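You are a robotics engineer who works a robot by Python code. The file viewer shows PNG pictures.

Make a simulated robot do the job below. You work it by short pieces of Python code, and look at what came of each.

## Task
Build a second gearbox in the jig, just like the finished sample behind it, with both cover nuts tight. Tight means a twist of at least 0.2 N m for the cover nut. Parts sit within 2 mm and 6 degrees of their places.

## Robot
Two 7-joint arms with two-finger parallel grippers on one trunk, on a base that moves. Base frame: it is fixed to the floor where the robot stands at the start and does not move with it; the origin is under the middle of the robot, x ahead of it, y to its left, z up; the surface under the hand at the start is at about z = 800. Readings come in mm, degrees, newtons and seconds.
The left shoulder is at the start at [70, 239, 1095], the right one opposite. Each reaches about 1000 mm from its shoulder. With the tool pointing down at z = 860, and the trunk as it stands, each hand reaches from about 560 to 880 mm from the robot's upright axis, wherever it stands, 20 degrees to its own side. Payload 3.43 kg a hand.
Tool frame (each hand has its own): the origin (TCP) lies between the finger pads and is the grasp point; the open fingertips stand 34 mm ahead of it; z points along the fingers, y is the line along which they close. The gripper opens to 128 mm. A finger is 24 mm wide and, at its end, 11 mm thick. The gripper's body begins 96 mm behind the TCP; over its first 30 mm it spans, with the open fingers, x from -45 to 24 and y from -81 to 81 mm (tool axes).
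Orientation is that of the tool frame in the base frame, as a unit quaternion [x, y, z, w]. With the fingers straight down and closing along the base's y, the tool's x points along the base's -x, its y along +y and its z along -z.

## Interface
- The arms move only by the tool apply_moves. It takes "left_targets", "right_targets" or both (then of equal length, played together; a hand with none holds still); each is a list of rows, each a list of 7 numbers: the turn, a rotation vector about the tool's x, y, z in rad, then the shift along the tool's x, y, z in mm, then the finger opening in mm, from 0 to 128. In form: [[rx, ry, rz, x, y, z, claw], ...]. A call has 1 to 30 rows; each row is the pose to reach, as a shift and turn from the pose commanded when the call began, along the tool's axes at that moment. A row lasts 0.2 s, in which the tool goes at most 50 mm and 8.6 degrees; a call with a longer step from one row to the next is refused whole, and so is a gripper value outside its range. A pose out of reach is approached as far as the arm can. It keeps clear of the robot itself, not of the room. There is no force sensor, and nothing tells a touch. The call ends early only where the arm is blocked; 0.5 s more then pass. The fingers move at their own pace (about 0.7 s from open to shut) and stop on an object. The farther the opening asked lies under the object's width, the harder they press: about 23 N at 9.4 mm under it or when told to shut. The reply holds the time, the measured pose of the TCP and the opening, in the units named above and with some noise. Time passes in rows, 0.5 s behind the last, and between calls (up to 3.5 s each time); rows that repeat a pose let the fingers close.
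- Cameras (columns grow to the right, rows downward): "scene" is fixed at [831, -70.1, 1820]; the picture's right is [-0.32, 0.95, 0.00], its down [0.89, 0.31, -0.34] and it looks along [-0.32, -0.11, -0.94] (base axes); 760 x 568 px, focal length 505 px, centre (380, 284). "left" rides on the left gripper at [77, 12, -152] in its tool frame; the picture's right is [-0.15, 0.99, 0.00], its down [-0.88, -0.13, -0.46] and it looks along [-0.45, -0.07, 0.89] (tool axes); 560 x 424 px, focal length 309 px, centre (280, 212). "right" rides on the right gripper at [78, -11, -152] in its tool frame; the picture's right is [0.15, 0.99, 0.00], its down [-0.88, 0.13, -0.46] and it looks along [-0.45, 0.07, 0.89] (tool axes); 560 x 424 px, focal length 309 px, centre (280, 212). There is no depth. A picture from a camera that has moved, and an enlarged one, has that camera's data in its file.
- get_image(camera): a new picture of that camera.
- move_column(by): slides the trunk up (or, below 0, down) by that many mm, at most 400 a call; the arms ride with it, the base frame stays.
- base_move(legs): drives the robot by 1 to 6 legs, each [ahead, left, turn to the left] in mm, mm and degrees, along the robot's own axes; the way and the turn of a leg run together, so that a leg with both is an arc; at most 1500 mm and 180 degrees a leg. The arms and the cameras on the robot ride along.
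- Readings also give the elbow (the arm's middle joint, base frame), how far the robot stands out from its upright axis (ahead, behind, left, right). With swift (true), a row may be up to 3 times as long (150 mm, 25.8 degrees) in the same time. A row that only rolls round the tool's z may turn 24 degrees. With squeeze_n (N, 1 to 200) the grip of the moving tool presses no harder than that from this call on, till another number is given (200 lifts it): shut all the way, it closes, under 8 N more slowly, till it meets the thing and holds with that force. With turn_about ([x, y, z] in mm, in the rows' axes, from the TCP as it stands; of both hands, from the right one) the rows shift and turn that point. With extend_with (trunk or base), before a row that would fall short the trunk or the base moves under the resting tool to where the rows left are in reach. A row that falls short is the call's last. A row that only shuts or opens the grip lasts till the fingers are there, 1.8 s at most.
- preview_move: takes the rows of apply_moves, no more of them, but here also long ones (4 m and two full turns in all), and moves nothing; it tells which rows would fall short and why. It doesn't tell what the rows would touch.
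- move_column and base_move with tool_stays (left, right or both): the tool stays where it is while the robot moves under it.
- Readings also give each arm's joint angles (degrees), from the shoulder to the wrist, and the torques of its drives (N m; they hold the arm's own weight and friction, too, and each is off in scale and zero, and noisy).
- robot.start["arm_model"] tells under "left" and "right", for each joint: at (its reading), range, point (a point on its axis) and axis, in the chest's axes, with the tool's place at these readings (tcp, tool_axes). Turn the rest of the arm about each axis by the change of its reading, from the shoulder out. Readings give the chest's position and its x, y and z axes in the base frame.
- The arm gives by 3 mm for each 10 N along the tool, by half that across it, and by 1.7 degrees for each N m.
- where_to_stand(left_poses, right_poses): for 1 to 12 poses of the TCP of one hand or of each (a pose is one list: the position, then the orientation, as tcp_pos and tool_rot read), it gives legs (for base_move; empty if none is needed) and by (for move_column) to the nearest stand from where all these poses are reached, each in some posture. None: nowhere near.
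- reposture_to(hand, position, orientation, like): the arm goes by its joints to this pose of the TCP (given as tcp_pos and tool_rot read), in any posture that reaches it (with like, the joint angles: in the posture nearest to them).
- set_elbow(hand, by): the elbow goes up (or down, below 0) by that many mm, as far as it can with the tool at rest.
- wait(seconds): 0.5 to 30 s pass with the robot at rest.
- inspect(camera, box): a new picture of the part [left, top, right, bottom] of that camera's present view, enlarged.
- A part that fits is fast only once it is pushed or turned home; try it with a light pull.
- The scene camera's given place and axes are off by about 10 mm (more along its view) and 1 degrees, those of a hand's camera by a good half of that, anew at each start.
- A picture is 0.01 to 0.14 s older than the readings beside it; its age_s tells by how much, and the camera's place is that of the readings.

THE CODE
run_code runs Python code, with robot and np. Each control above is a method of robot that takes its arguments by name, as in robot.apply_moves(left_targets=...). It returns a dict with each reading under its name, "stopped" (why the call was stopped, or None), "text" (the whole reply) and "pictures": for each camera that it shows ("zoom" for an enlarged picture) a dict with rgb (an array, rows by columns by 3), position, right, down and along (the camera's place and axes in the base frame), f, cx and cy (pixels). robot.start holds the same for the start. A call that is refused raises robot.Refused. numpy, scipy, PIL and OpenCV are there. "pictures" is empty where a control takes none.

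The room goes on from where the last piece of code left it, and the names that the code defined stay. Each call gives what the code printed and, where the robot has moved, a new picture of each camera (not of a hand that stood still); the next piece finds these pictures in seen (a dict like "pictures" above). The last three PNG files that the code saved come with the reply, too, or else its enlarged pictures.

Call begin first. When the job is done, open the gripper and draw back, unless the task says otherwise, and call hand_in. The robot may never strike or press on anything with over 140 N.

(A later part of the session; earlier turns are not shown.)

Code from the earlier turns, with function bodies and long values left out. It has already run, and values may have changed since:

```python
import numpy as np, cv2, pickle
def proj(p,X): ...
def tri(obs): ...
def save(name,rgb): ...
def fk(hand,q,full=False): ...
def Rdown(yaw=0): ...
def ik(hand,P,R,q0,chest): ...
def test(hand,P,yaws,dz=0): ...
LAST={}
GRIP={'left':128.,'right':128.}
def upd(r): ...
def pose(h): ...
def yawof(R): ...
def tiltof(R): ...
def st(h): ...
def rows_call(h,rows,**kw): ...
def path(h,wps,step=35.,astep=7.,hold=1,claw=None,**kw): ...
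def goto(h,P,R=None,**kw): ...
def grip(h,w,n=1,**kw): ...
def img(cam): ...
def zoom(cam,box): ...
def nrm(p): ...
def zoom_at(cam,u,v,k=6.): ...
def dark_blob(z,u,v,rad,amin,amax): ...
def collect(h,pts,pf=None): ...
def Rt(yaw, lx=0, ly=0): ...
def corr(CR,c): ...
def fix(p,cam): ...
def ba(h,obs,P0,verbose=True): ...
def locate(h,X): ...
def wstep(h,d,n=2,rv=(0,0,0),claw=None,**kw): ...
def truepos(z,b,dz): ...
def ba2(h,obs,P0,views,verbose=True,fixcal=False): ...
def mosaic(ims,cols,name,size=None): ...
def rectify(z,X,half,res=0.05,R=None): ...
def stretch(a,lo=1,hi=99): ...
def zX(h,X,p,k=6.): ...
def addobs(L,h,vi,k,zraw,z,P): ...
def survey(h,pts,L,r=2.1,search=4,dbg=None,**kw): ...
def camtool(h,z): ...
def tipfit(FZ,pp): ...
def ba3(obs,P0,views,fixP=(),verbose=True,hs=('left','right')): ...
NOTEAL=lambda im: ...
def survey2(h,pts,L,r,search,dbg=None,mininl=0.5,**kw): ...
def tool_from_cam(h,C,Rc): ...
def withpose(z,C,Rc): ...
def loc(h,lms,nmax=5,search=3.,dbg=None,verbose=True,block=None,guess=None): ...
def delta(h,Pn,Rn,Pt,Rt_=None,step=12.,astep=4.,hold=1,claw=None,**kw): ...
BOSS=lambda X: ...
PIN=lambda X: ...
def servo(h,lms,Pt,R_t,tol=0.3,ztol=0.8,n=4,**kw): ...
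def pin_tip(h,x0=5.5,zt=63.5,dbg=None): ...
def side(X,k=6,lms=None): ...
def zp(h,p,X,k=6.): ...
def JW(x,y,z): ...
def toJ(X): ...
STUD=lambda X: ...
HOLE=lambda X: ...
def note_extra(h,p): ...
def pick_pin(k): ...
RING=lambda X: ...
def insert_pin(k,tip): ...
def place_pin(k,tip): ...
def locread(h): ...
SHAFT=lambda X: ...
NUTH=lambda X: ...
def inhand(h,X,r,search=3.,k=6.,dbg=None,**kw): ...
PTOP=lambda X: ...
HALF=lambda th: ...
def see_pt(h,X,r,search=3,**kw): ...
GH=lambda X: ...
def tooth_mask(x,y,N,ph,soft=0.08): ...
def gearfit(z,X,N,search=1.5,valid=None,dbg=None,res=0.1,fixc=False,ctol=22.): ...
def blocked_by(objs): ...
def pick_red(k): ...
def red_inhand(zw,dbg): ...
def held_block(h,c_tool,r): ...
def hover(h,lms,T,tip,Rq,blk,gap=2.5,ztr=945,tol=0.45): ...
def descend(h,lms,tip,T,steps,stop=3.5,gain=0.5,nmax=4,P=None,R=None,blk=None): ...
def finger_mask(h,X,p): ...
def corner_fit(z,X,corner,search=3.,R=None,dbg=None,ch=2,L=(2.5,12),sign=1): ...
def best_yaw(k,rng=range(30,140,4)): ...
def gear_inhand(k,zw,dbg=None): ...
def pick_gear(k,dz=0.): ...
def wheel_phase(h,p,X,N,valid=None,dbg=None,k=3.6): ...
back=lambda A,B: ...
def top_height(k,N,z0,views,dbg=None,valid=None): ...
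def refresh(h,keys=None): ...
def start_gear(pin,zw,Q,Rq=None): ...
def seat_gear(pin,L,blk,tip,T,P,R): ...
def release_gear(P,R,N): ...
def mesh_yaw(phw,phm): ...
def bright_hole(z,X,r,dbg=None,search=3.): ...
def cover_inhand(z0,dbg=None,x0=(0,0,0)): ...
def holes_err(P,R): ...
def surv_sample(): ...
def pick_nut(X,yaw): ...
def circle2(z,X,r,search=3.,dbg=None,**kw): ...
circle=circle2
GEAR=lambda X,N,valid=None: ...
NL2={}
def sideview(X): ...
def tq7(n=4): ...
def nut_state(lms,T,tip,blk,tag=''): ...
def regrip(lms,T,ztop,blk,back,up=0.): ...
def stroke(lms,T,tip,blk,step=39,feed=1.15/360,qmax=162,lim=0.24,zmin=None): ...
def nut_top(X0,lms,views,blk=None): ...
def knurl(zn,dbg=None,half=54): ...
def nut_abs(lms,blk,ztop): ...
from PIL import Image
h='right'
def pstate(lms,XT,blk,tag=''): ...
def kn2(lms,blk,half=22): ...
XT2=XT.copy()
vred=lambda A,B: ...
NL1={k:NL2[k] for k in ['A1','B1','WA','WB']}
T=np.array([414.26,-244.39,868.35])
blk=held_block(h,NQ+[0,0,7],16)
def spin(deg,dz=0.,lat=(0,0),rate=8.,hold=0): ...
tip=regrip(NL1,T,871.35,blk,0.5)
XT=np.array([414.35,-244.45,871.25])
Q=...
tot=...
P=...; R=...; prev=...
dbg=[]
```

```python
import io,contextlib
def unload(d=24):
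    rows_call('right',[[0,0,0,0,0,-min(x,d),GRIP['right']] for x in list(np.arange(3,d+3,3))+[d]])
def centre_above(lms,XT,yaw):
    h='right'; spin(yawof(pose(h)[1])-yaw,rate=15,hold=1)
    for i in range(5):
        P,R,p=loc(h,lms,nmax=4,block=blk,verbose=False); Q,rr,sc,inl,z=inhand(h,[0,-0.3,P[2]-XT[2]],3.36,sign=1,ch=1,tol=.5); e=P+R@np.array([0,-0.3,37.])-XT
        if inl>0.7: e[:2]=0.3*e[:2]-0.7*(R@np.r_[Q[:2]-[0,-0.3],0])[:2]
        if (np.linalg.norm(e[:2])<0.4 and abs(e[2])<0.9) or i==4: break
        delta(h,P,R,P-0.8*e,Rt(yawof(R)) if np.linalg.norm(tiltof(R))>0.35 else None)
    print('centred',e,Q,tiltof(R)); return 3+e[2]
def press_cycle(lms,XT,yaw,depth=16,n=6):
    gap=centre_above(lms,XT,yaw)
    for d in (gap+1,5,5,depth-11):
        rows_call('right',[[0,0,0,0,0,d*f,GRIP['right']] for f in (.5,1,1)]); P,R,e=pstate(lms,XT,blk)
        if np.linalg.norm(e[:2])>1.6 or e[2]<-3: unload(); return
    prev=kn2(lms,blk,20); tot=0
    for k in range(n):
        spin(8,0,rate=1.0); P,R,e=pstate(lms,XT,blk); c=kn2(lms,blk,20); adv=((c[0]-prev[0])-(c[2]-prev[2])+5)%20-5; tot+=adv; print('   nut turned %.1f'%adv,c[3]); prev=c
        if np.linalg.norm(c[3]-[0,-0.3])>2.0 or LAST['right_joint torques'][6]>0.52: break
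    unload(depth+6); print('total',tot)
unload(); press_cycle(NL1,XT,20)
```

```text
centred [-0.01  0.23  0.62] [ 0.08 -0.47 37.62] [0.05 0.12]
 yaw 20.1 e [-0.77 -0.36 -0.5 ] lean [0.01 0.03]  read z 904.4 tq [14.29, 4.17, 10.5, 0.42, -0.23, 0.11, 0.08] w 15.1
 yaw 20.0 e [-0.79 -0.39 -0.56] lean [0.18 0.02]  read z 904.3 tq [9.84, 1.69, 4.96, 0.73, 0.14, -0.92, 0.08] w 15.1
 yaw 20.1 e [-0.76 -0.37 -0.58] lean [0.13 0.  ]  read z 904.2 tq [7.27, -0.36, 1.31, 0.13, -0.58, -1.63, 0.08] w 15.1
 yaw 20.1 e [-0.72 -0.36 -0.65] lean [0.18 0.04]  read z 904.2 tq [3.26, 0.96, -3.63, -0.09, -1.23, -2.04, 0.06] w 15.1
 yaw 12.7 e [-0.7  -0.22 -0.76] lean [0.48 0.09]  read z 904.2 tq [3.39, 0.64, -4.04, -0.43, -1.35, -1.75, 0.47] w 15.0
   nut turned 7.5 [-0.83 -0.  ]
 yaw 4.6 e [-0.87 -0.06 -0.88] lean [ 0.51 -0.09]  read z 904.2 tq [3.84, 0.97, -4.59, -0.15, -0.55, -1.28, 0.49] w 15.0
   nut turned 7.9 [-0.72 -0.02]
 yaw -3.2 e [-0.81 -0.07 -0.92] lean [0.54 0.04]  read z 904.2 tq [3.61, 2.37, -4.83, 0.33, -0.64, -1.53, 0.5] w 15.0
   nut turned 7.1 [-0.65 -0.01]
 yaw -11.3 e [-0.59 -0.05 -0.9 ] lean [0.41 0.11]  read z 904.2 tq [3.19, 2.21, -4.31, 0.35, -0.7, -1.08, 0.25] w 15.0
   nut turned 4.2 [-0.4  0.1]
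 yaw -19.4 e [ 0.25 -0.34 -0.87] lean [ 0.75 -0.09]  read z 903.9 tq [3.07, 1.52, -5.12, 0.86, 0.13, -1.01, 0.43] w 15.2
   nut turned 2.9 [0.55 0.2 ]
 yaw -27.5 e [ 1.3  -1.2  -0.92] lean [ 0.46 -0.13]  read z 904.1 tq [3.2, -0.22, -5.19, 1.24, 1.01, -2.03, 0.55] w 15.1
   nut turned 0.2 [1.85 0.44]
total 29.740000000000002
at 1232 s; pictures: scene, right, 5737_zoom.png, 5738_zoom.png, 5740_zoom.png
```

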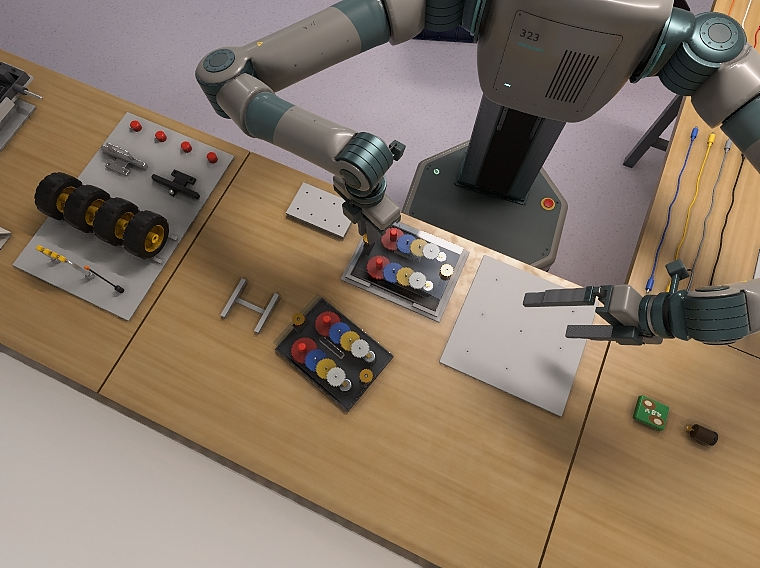

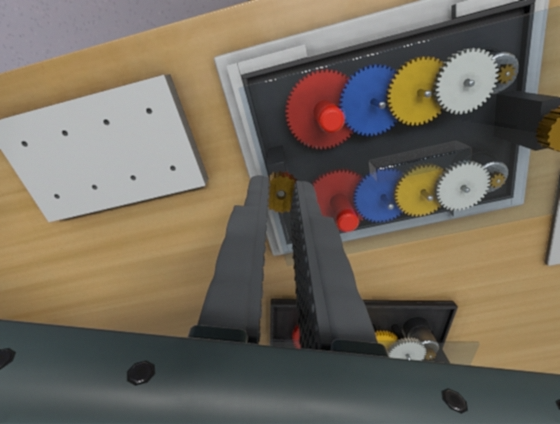

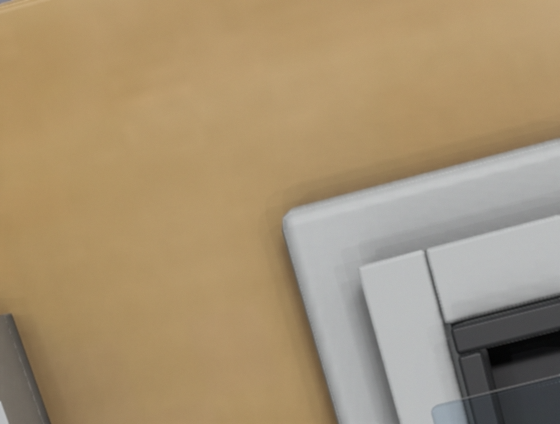

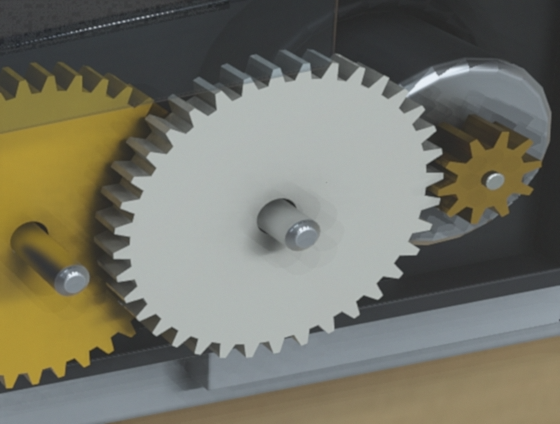

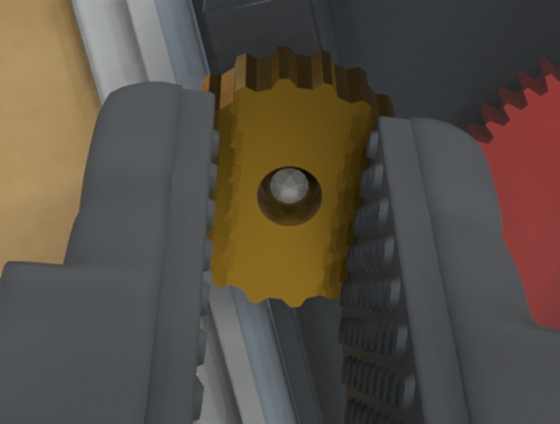

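```python
def grip_test(lms,Tt,ztop,back,n=4):
    h='right'; grip(h,37,1); spin(-back,rate=15,hold=1)
    P,R,p=loc(h,lms,nmax=4,block=blk,verbose=False); delta(h,P,R,[Tt[0],Tt[1],ztop+23.6],Rt(yawof(R)),step=5)
    tp=regrip(lms,Tt,ztop,blk,0.5); spin(0,-0.7,hold=1)
    print('abs',[float(x) for x in nut_abs(lms,blk,ztop)])
    for k in range(n):
        spin(12,0,rate=1.0); print(k,LAST['right_joint torques'][6],'abs',[float(x) for x in nut_abs(lms,blk,ztop)])
    spin(0,0.5); grip(h,40,1); P,R=pose(h); goto(h,[P[0],P[1],950],None,step=10)
grip_test(NL1,XT,871.2,50)
XT1=XT.copy(); st(h)
```

```text
before grip: err [-0.28 -0.12  0.57] nut in tool [-0.36  0.12 23.77] 3.35 1.00 lean [-0.01 -0.18]
abs [3.57, 0.24, 22.6]
0 0.24 abs [2.82, 0.23, 10.7]
1 0.24 abs [1.72, 0.25, -0.9]
2 0.26 abs [1.52, 0.25, -13.1]
3 0.24 abs [0.17, 0.24, -25.3]
right P [ 414.6 -243.4  949.2] yaw -25.4 lean [0.1  0.45] w 39.7 q [88.3, 50.3, -73.5, 123.3, -82.6, 102.9, -81.1] stop None
at 1252 s; pictures: scene, right, 5813_zoom.png, 5814_zoom.png, 5816_zoom.png
```

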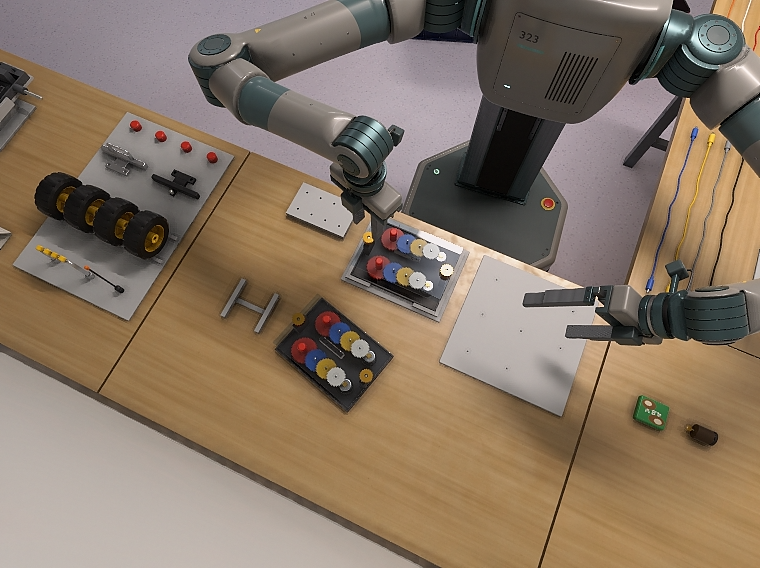

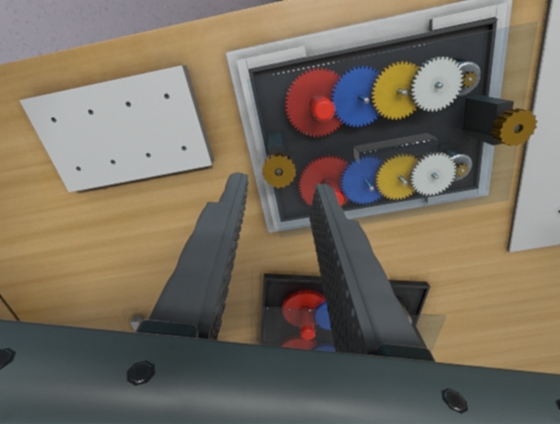

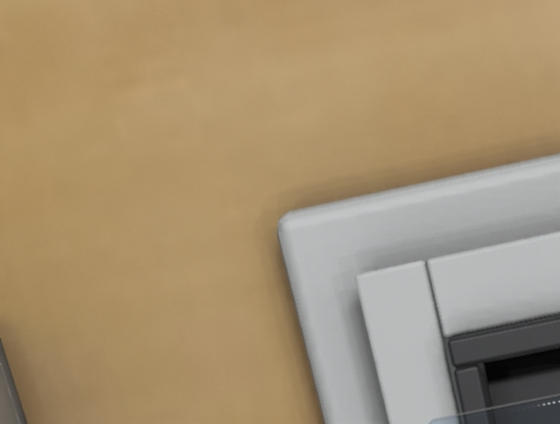

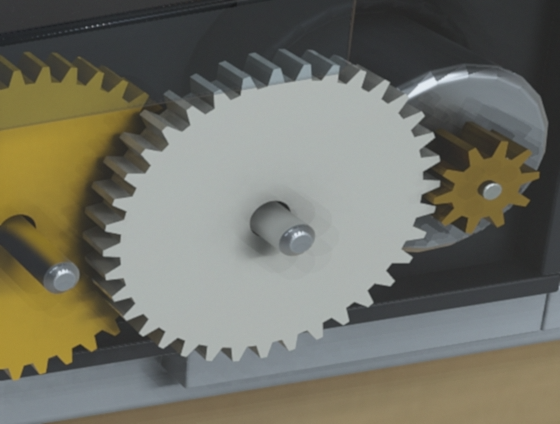

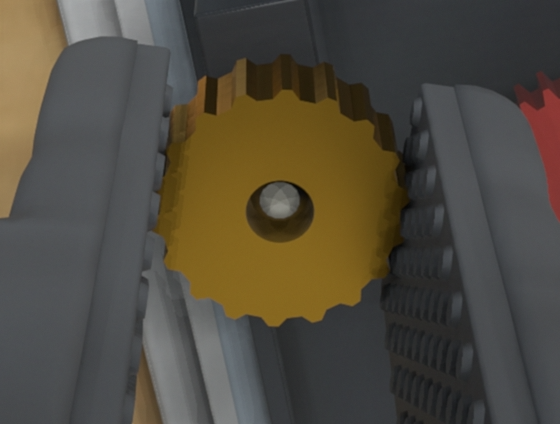

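```python
XT=XT2.copy()
goto(h,[XT[0],XT[1],950],Rt(20),step=25,claw=15)
goto(h,[XT[0],XT[1],918],Rt(20),step=12)
P,R,p=loc(h,NL2,nmax=4,block=blk); delta(h,P,R,[XT[0],XT[1],XT[2]+37.5],Rt(20),step=5)
press_cycle(NL2,XT,19.5)
```

```text
loc right P [432.57 -68.73 917.61] yaw 20.17 lean [ 0.34 -0.09] d [-0.88  0.31 -0.54] maxres 0.21 A1,MB,B1,MA
centred [0.31 0.12 0.15] [ 0.25 -0.34 37.15] [0.03 0.28]
 yaw 19.7 e [ 0.81 -0.12 -0.4 ] lean [0.04 0.29]  read z 905.5 tq [17.28, 1.63, 11.22, 0.46, -0.19, 0.02, 0.07] w 14.9
 yaw 19.6 e [ 0.78 -0.05 -0.4 ] lean [0.27 0.22]  read z 905.4 tq [14.11, -0.06, 7.0, 0.23, -0.19, -0.33, 0.02] w 15.1
 yaw 19.7 e [ 0.76 -0.02 -0.47] lean [0.43 0.13]  read z 905.4 tq [9.63, -0.24, 1.21, 0.57, 0.07, -0.72, 0.06] w 15.1
 yaw 19.7 e [ 0.78 -0.01 -0.47] lean [0.49 0.13]  read z 905.3 tq [6.61, -1.41, -3.29, 0.37, -0.17, -1.07, 0.06] w 15.1
 yaw 12.3 e [ 2.01 -0.03 -0.45] lean [0.4  0.22]  read z 904.8 tq [6.06, -1.16, -3.92, 1.01, 0.97, -0.81, 0.43] w 15.0
   nut turned 0.0 [1.74 0.12]
 yaw 4.4 e [ 3.23 -0.33 -0.41] lean [0.36 0.16]  read z 904.4 tq [5.96, -1.6, -4.26, 2.16, 2.04, -1.44, 0.52] w 14.8
   nut turned 0.1 [2.96 0.28]
total 0.1999999999999975
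at 1269 s; pictures: scene, right, 5919_zoom.png, 5920_zoom.png, 5922_zoom.png
```

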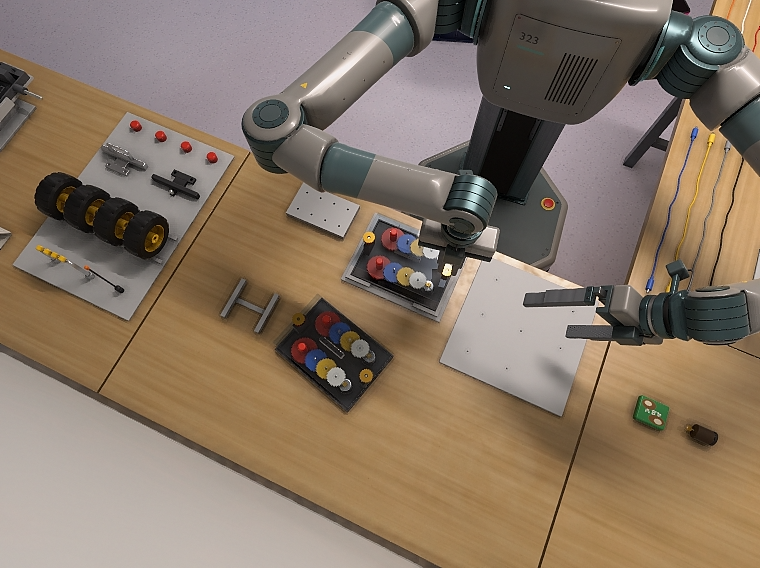

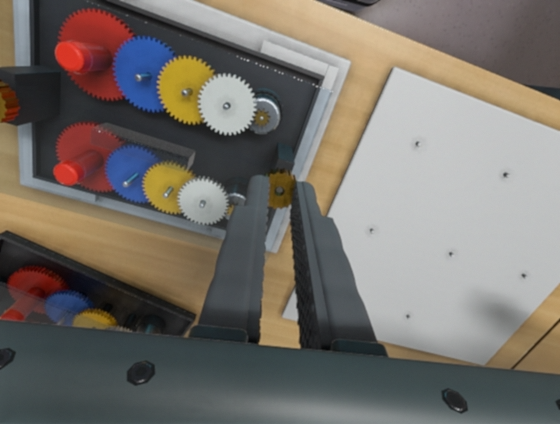

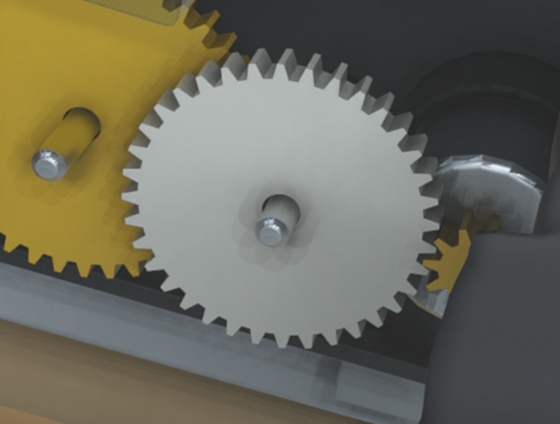

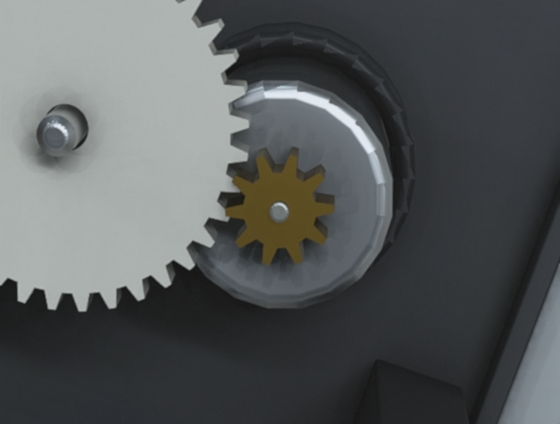

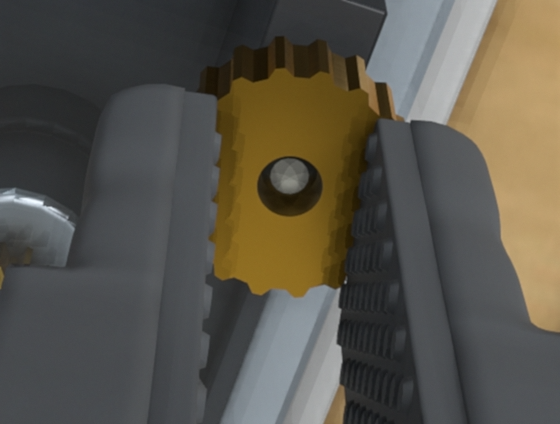

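```python
def tiltx(deg):
    a=np.radians(deg); rows_call('right',[[a,0,0,0,34*a,0,GRIP['right']]]*2)
def press_cycle(lms,XT,yaw,depth=16,n=6,rx=0.,maxturn=26):
    gap=centre_above(lms,XT,yaw); tiltx(rx)
    for d in (gap+1,5,5,depth-11):
        rows_call('right',[[0,0,0,0,0,d*f,GRIP['right']] for f in (.5,1,1)]); P,R,e=pstate(lms,XT,blk)
        if np.linalg.norm(e[:2])>1.6 or e[2]<-3: unload(); return
    prev=kn2(lms,blk,20); tot=0
    for k in range(n):
        spin(8,0,rate=1.0); P,R,e=pstate(lms,XT,blk); c=kn2(lms,blk,20); adv=((c[0]-prev[0])-(c[2]-prev[2])+5)%20-5; tot+=adv; print('   nut turned %.1f'%adv,c[3]); dx=c[3][0]-prev[3][0]; prev=c
        if np.linalg.norm(c[3]-[0,-0.3])>2.3 or LAST['right_joint torques'][6]>0.54 or tot>maxturn: break
        if abs(dx)>0.3: tiltx(float(np.clip(0.5*dx,-0.5,0.5)))
    unload(depth+6); print('total',tot)
press_cycle(NL2,XT,20,rx=0.7)
```

```text
centred [-0.17 -0.17  0.6 ] [-0.3  -0.21 37.6 ] [ 0.13 -0.07]
 yaw 19.8 e [ 0.34 -0.16 -0.25] lean [ 0.27 -0.62]  read z 905.1 tq [17.06, -0.17, 10.74, 0.36, -0.09, -0.28, 0.15] w 14.6
 yaw 19.8 e [ 0.36 -0.18 -0.33] lean [ 0.43 -0.38]  read z 905.0 tq [13.04, 1.27, 5.39, 0.4, 0.0, 0.09, 0.01] w 14.7
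 yaw 19.8 e [ 0.33 -0.12 -0.4 ] lean [ 0.52 -0.21]  read z 904.9 tq [11.4, -0.28, 1.79, 0.2, -1.11, -0.41, 0.11] w 14.6
 yaw 19.8 e [ 0.31 -0.19 -0.33] lean [0.82 0.02]  read z 904.8 tq [6.5, 0.01, -3.6, 0.79, -0.47, -0.78, 0.03] w 14.6
 yaw 12.6 e [-0.95 -0.37 -0.43] lean [ 0.58 -0.21]  read z 904.3 tq [7.37, 0.12, -2.51, -0.73, -2.38, -1.53, 0.37] w 14.4
   nut turned 0.1 [-1.16 -0.15]
 yaw 4.6 e [-0.46 -0.46 -0.48] lean [0.39 0.01]  read z 904.1 tq [7.2, 1.04, -3.35, -0.47, -1.16, -1.14, 0.49] w 14.6
   nut turned 2.9 [-0.69  0.14]
 yaw -3.4 e [-0.95 -0.61 -0.41] lean [ 0.48 -0.15]  read z 904.1 tq [7.69, -0.12, -3.07, -0.54, -2.32, -1.37, 0.45] w 14.1
   nut turned 2.6 [-1.02  0.41]
 yaw -11.4 e [-0.93 -0.59 -0.15] lean [ 0.56 -0.04]  read z 904.1 tq [7.49, -1.35, -2.64, -0.28, -1.96, -1.91, 0.52] w 14.1
   nut turned 3.0 [-0.96  0.64]
 yaw -19.3 e [-0.63 -0.77 -0.3 ] lean [ 0.43 -0.1 ]  read z 904.1 tq [7.04, -1.66, -2.46, -0.84, -1.76, -2.0, 0.52] w 13.7
   nut turned 2.0 [-0.44  0.85]
 yaw -27.5 e [-1.48 -0.64 -0.31] lean [ 0.44 -0.25]  read z 904.9 tq [7.75, 1.2, -1.47, -0.91, -2.17, -1.29, 0.43] w 13.5
   nut turned 0.1 [-1.1   1.18]
total 10.689999999999998
at 1291 s; pictures: scene, right, 6044_zoom.png, 6045_zoom.png, 6047_zoom.png
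```

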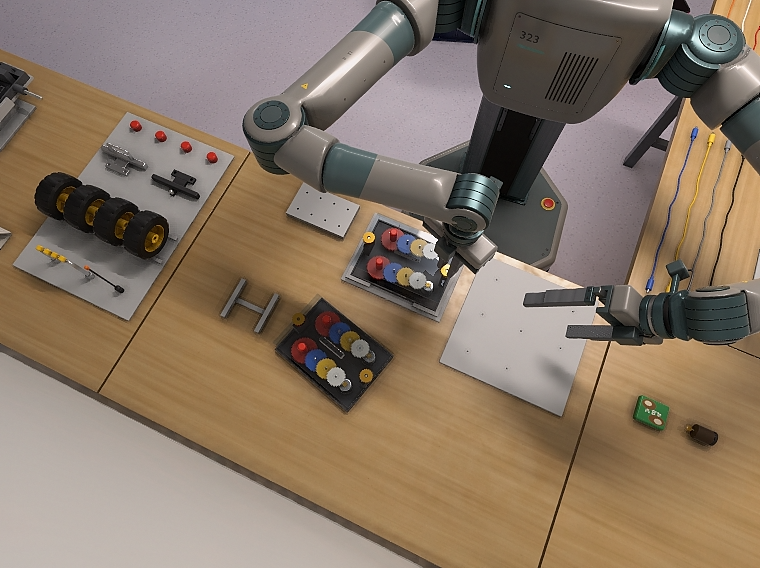

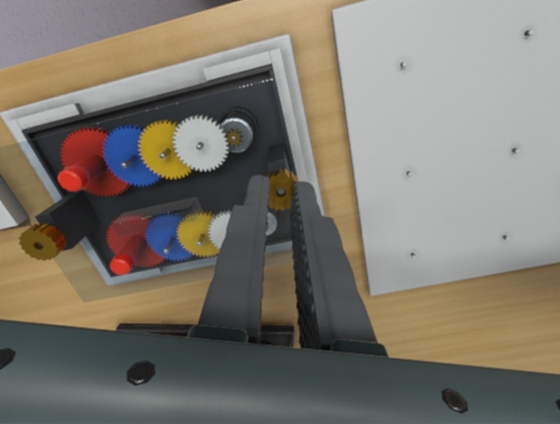

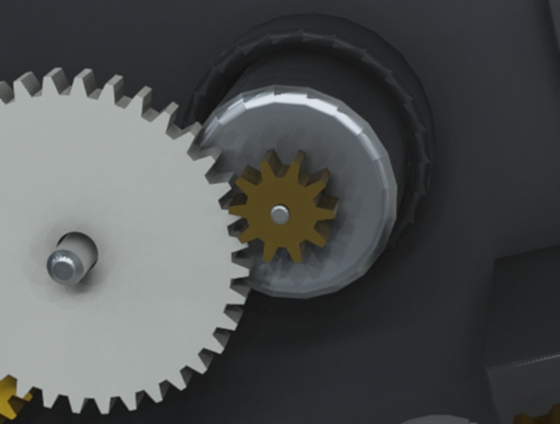

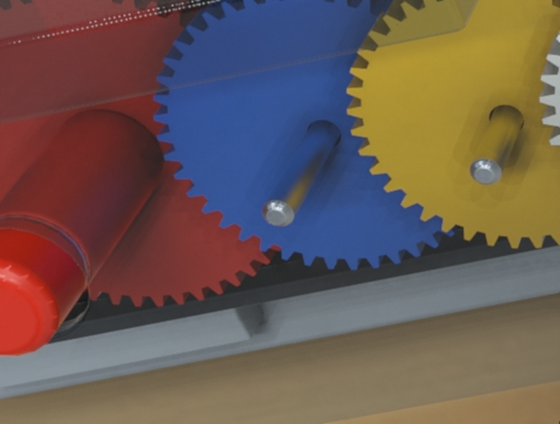

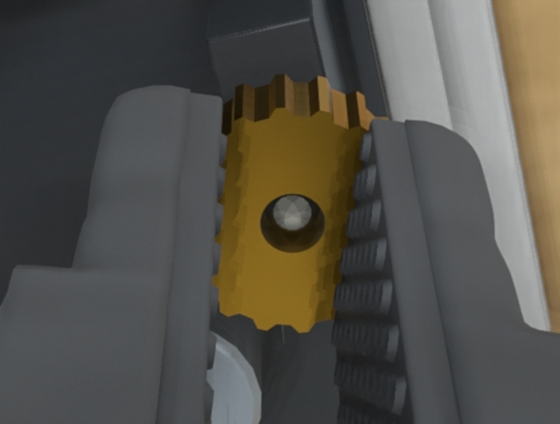

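```python
P,R=pose(h); goto(h,[P[0],P[1],955],None,step=12)
grip(h,128,1)
goto(h,[470,-160,965],Rt(-6.3),step=25); st(h)
P,R,p=loc(h,NL2,nmax=6)
z=zp(h,p,JW(0,47,845),1.9); Image.fromarray(z['rgb']).save('a.png')
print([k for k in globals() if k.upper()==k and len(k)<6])
zs=zoom('scene',[255,190,495,420]) if False else robot.inspect(camera='scene',box=[240,200,500,420])['pictures']['zoom']
Image.fromarray(zs['rgb']).save('b.png')
```

```text
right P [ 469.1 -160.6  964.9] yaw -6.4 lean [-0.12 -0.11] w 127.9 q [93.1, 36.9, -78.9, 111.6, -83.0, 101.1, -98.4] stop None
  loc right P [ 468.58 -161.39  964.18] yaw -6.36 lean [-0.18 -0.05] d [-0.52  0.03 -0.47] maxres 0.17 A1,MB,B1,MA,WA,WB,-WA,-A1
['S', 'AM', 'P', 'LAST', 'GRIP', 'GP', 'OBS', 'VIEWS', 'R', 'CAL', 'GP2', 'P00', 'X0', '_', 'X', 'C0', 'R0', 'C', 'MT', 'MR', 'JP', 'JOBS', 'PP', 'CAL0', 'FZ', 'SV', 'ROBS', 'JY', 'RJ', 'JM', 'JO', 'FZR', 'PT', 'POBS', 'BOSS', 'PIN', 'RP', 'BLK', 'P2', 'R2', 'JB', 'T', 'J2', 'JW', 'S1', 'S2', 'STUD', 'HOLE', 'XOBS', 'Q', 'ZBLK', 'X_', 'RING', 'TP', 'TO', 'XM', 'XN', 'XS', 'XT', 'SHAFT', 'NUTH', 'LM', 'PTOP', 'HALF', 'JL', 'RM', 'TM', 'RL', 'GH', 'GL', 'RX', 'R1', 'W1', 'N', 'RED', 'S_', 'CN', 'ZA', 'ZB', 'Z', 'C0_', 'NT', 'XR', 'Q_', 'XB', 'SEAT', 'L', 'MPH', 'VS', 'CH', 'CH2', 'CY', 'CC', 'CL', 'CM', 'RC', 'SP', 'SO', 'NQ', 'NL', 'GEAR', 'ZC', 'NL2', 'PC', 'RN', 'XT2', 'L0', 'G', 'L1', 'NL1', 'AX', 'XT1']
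at 1295 s; pictures: scene, right, a.png, b.png
```

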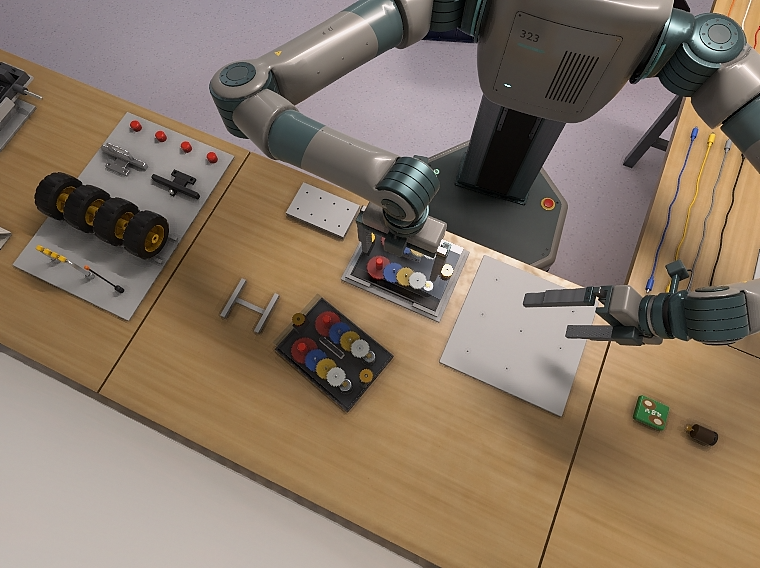

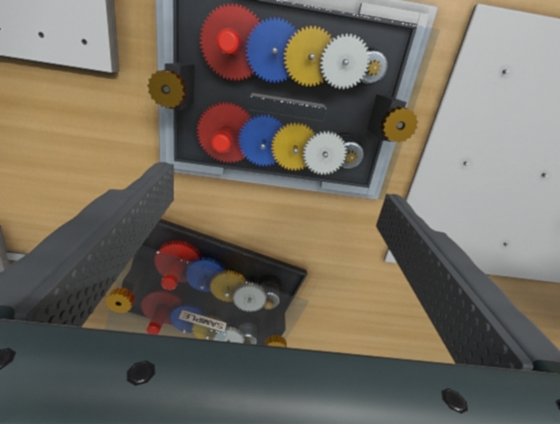

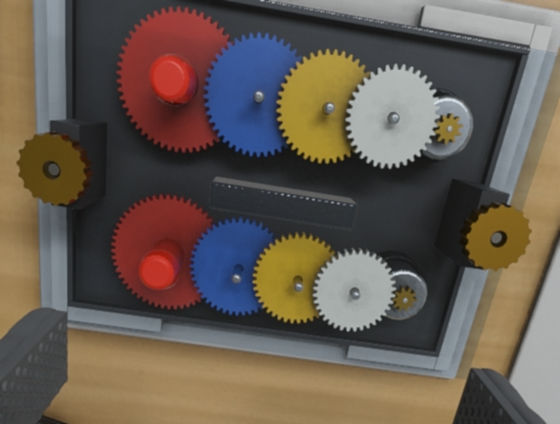

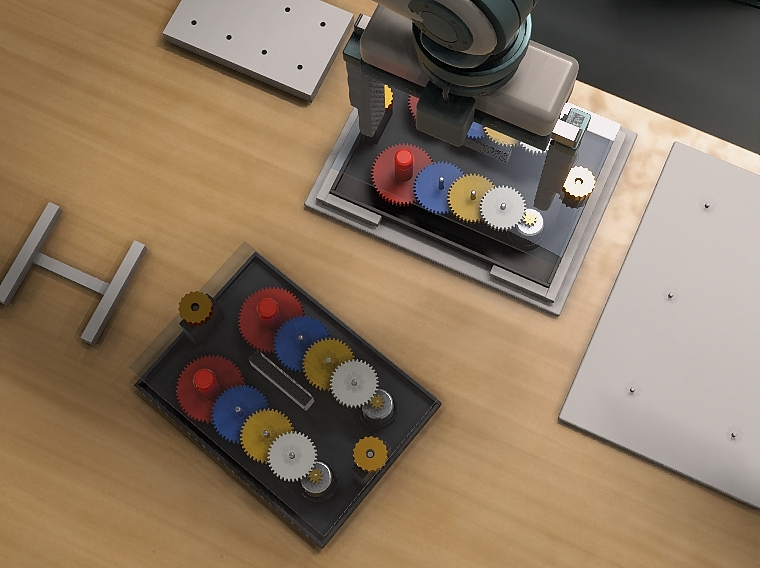

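```python
chk={'N1':(np.array([414.35,-244.45,871.2]),3.36,dict(sign=1,ch=1,tol=.5)),'N2':(np.array([433.55,-71.6,871.2]),3.36,dict(sign=1,ch=1,tol=.5))}
for k in ['A1','B1','MA','MB','WA','WB']: chk[k]=NL2[k]
for k in ['RA','RB','pA','pB']: chk[k]=NL1[k]
for r_,x in (('A',-36),('B',36)):
    for i,y in ((2,61),(3,87)): chk[r_+str(i)]=(JW(x,y,851.6)+[-0.3,0,0],2.01,dict(sign=0,tol=.3))
O={k:[] for k in chk}
Lall=dict(NL1); Lall.update(NL2)
for pos,yw in [([470,-160,965],-6.3),([520,-215,960],-6.3),([520,-105,960],-6.3),([440,-160,960],-6.3)]:
    goto(h,pos,Rt(yw),step=25); P,R,p=loc(h,Lall,nmax=8,verbose=False)
    for k,(X,r,kw) in chk.items():
        if not finger_mask(h,X,p): continue
        z=zp(h,p,X,4 if 'gear' in kw else 6); Q,rr,sc,inl=circle(z,X,r,3.,**kw)
        if inl>0.6 and abs(rr-r)<0.25: O[k].append((np.array(z['position'],float),Q))
for k,o in O.items():
    if len(o)<2: print(k,'few',[q[1]-chk[k][0] for q in o]); continue
    A=np.zeros((3,3)); b=np.zeros(3)
    for C_,Q in o:
        d=(Q-C_)/np.linalg.norm(Q-C_); M=np.eye(3)-np.outer(d,d); A+=M; b+=M@C_
    X=np.linalg.solve(A,b); print(k,len(o),X,'diff',X-chk[k][0])
```

```text
N1 2 [ 415.16 -245.92  866.95] diff [ 0.81 -1.47 -4.25]
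N2 4 [433.67 -71.87 871.34] diff [ 0.12 -0.27  0.14]
A1 2 [ 387.42 -168.14  844.05] diff [ 0.73 -0.43 -7.61]
B1 4 [ 458.41 -175.8   851.24] diff [ 0.02 -0.12 -0.28]
MA 2 [395.44 -91.91 849.94] diff [-0.17 -0.74  1.54]
MB 4 [466.4  -99.38 848.46] diff [-0.06  0.03 -0.05]
WA 2 [ 392.5  -114.4   846.72] diff [-0.05  0.37  0.32]
WB 4 [ 463.83 -122.48  846.37] diff [ 0.08  0.03 -0.03]
RA 2 [ 382.8  -201.2   823.27] diff [-0.04 -0.23 -3.93]
RB 4 [ 454.31 -208.87  826.79] diff [-0.07  0.   -0.41]
pA few []
pB 2 [ 498.96 -281.9   805.01] diff [-0.04 -0.04  0.01]
A2 2 [ 389.83 -140.25  843.11] diff [ 0.25 -0.23 -8.49]
A3 few []
B2 2 [ 461.32 -148.13  851.11] diff [ 0.17 -0.22 -0.49]
B3 4 [ 464.11 -122.4   851.5 ] diff [ 0.11 -0.34 -0.1 ]
at 1300 s; pictures: scene, right, 6139_zoom.png, 6140_zoom.png, 6141_zoom.png
```

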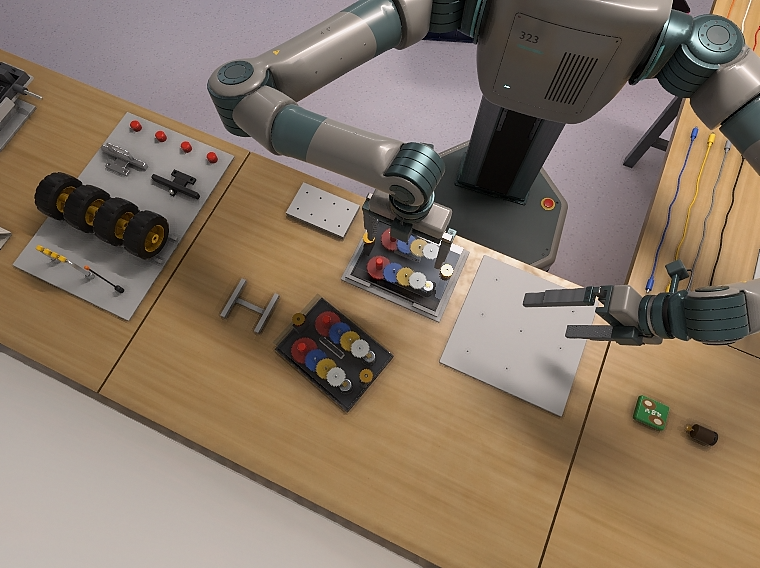

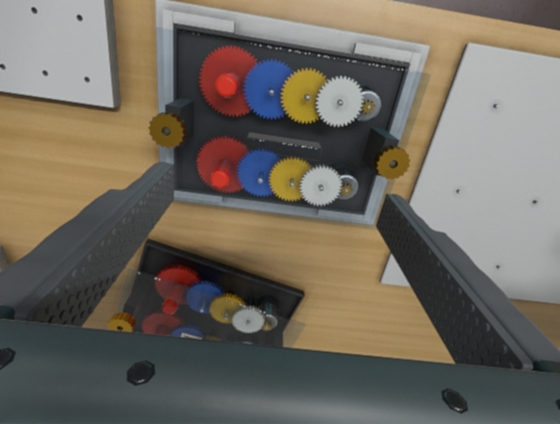

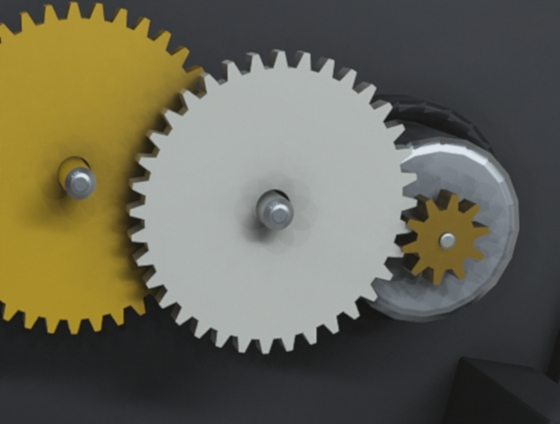

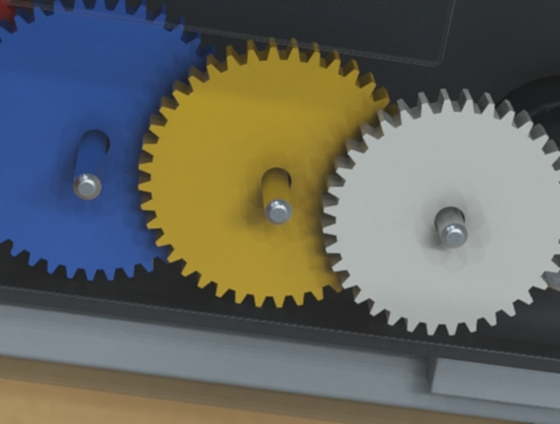

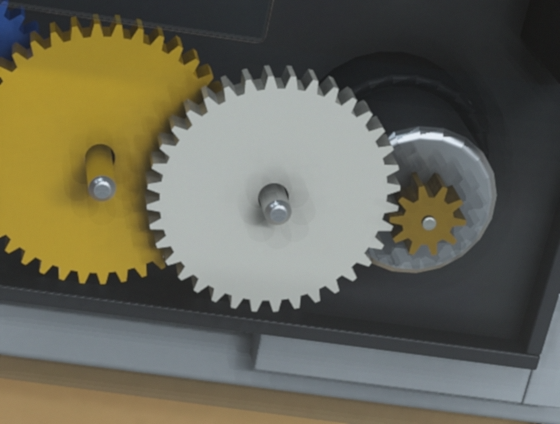

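```python
for pos,yw in [([455,-250,955],-6.3),([455,-200,955],-6.3),([455,-70,955],-6.3)]:
    goto(h,pos,Rt(yw),step=25); P,R,p=loc(h,Lall,nmax=8,verbose=False)
    for k,(X,r,kw) in chk.items():
        if not finger_mask(h,X,p): continue
        z=zp(h,p,X,4 if 'gear' in kw else 6); Q,rr,sc,inl=circle(z,X,r,3.,**kw)
        if inl>0.6 and abs(rr-r)<0.25: O[k].append((np.array(z['position'],float),Q))
for k,o in O.items():
    if len(o)<2: print(k,'few',[q[1]-chk[k][0] for q in o]); continue
    A=np.zeros((3,3)); b=np.zeros(3)
    for C_,Q in o:
        d=(Q-C_)/np.linalg.norm(Q-C_); M=np.eye(3)-np.outer(d,d); A+=M; b+=M@C_
    X=np.linalg.solve(A,b); print(k,len(o),X,'diff',X-chk[k][0])
```

```text
N1 5 [ 414.7  -244.74  870.31] diff [ 0.35 -0.29 -0.89]
N2 7 [433.66 -71.81 871.21] diff [ 0.11 -0.21  0.01]
A1 5 [ 387.02 -168.03  850.75] diff [ 0.34 -0.31 -0.91]
B1 6 [ 458.42 -175.79  851.33] diff [ 0.04 -0.12 -0.19]
MA 5 [395.57 -91.41 848.16] diff [-0.05 -0.24 -0.23]
MB 7 [466.41 -99.37 848.47] diff [-0.04  0.05 -0.03]
WA 5 [ 392.55 -114.31  846.08] diff [-0.    0.46 -0.32]
WB 7 [ 463.85 -122.47  846.41] diff [0.1  0.04 0.01]
RA 5 [ 382.85 -200.76  826.43] diff [ 0.01  0.21 -0.77]
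RB 7 [ 454.33 -208.82  827.05] diff [-0.05  0.05 -0.15]
pA few []
pB 5 [ 498.97 -281.94  804.96] diff [-0.03 -0.08 -0.04]
A2 4 [ 389.72 -140.64  850.86] diff [ 0.14 -0.62 -0.74]
A3 3 [ 392.73 -114.56  851.21] diff [ 0.29 -0.39 -0.39]
B2 5 [ 461.3  -148.11  851.51] diff [ 0.14 -0.21 -0.09]
B3 6 [ 464.13 -122.4   851.52] diff [ 0.13 -0.33 -0.08]
at 1305 s; pictures: scene, right, 6214_zoom.png, 6215_zoom.png, 6216_zoom.png
```

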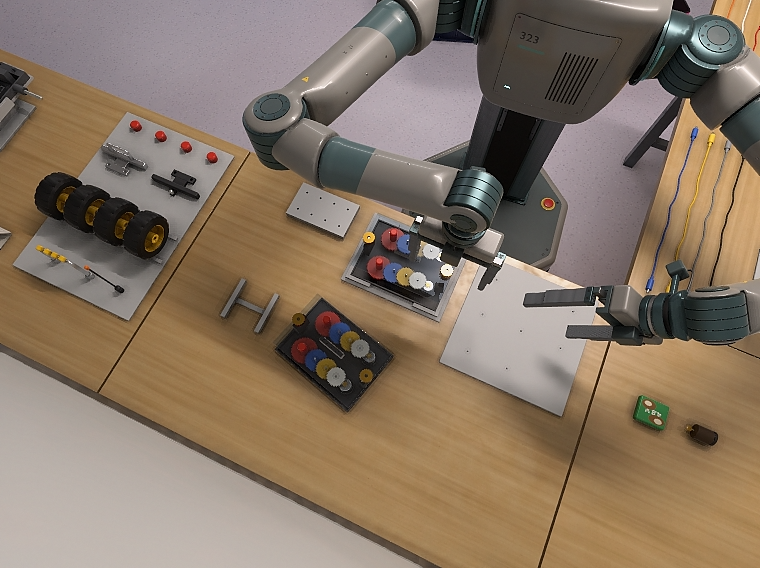

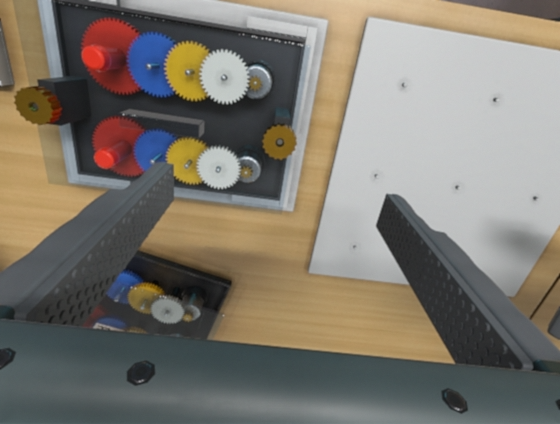

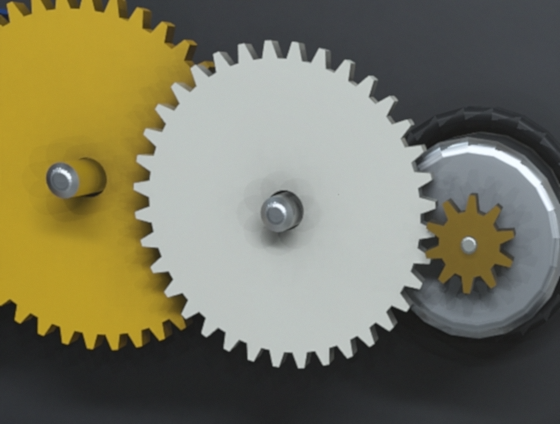

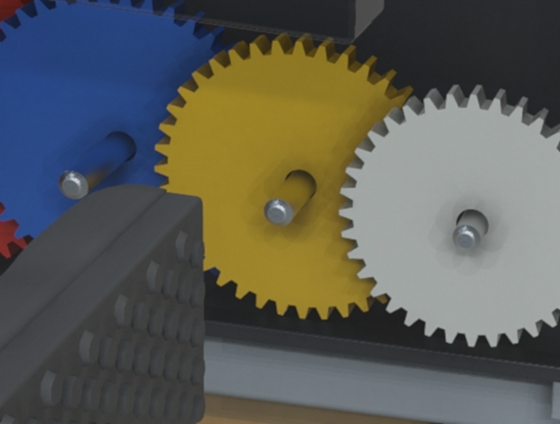

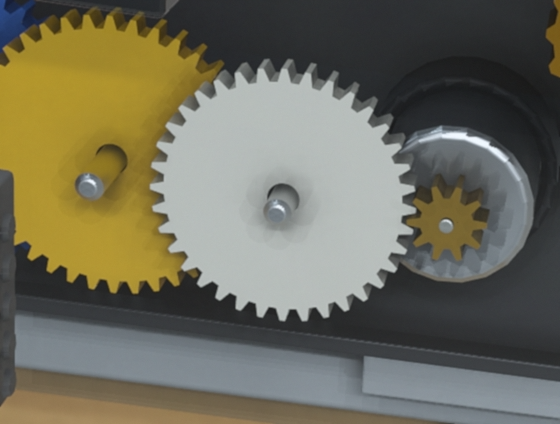

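```python
z=zp(h,p,[414.4,-244.4,850],4.5); Image.fromarray(z['rgb']).save('a.png')
path(h,[([455,-70,1010],None),([450,-380,1030],Rt(-6.3))],step=30,claw=128)
Pl,Rl=pose('left'); goto('left',[480,260,1030],Rl,step=25,claw=128)
st('right'); st('left')
zs=robot.inspect(camera='scene',box=[255,195,495,420])['pictures']['zoom']; Image.fromarray(zs['rgb']).save('b.png')
```

```text
right P [ 453.  -377.1 1029.9] yaw -6.2 lean [0.01 0.23] w 127.9 q [102.9, 61.3, -81.3, 108.3, -77.5, 106.5, -124.7] stop None
left P [ 479.2  261.1 1031.7] yaw -0.3 lean [ -0.19 -36.93] w 128.1 q [85.7, 62.0, -67.0, 104.3, -58.5, 80.8, -135.2] stop None
at 1311 s; pictures: scene, right, left, a.png, b.png
```

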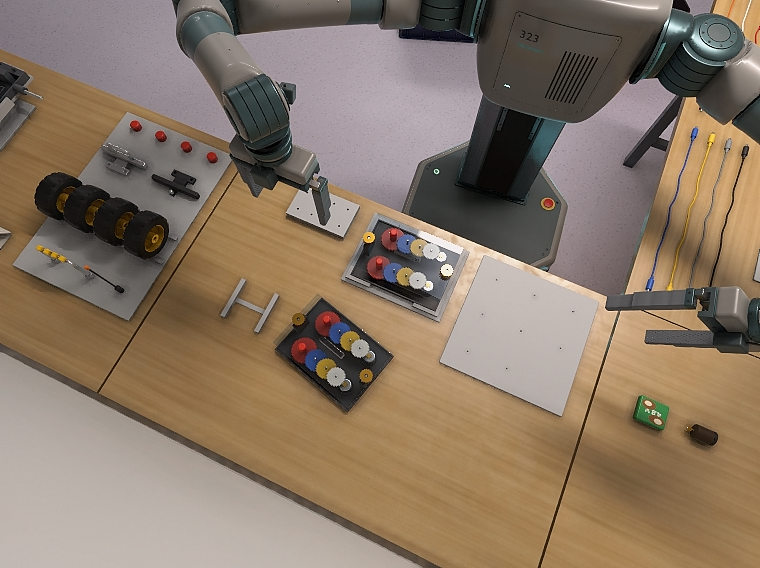

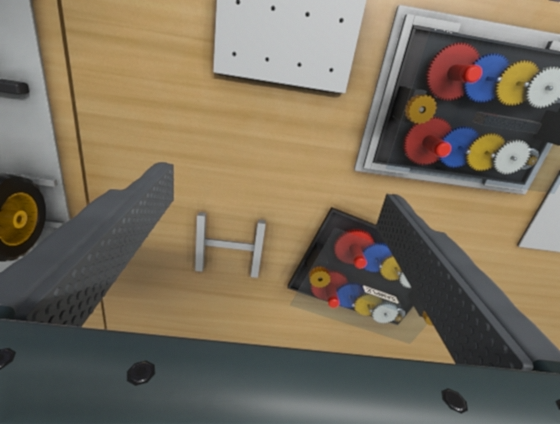

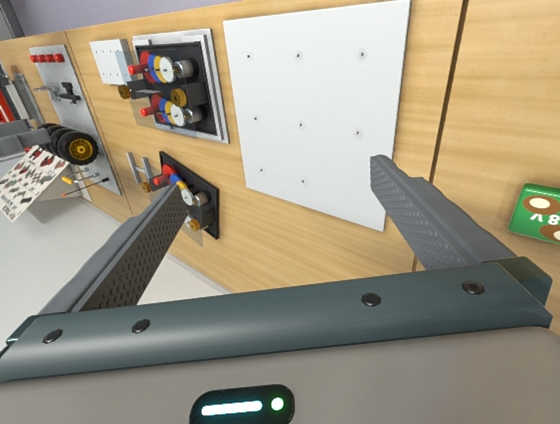

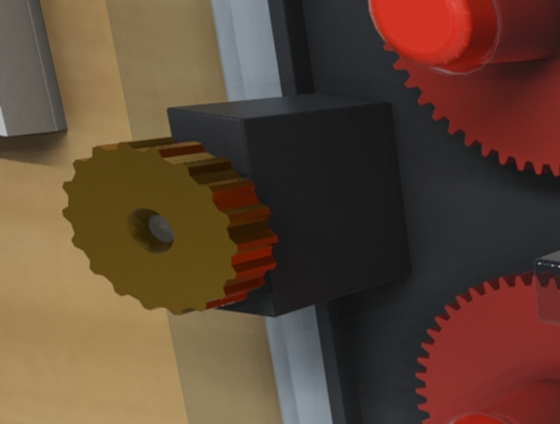

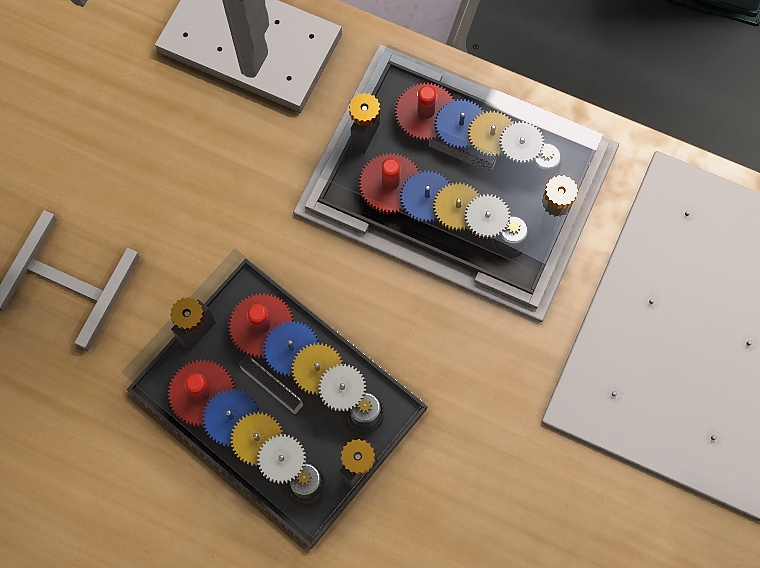

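Request:
hand_in()

```text
Handed in.
```

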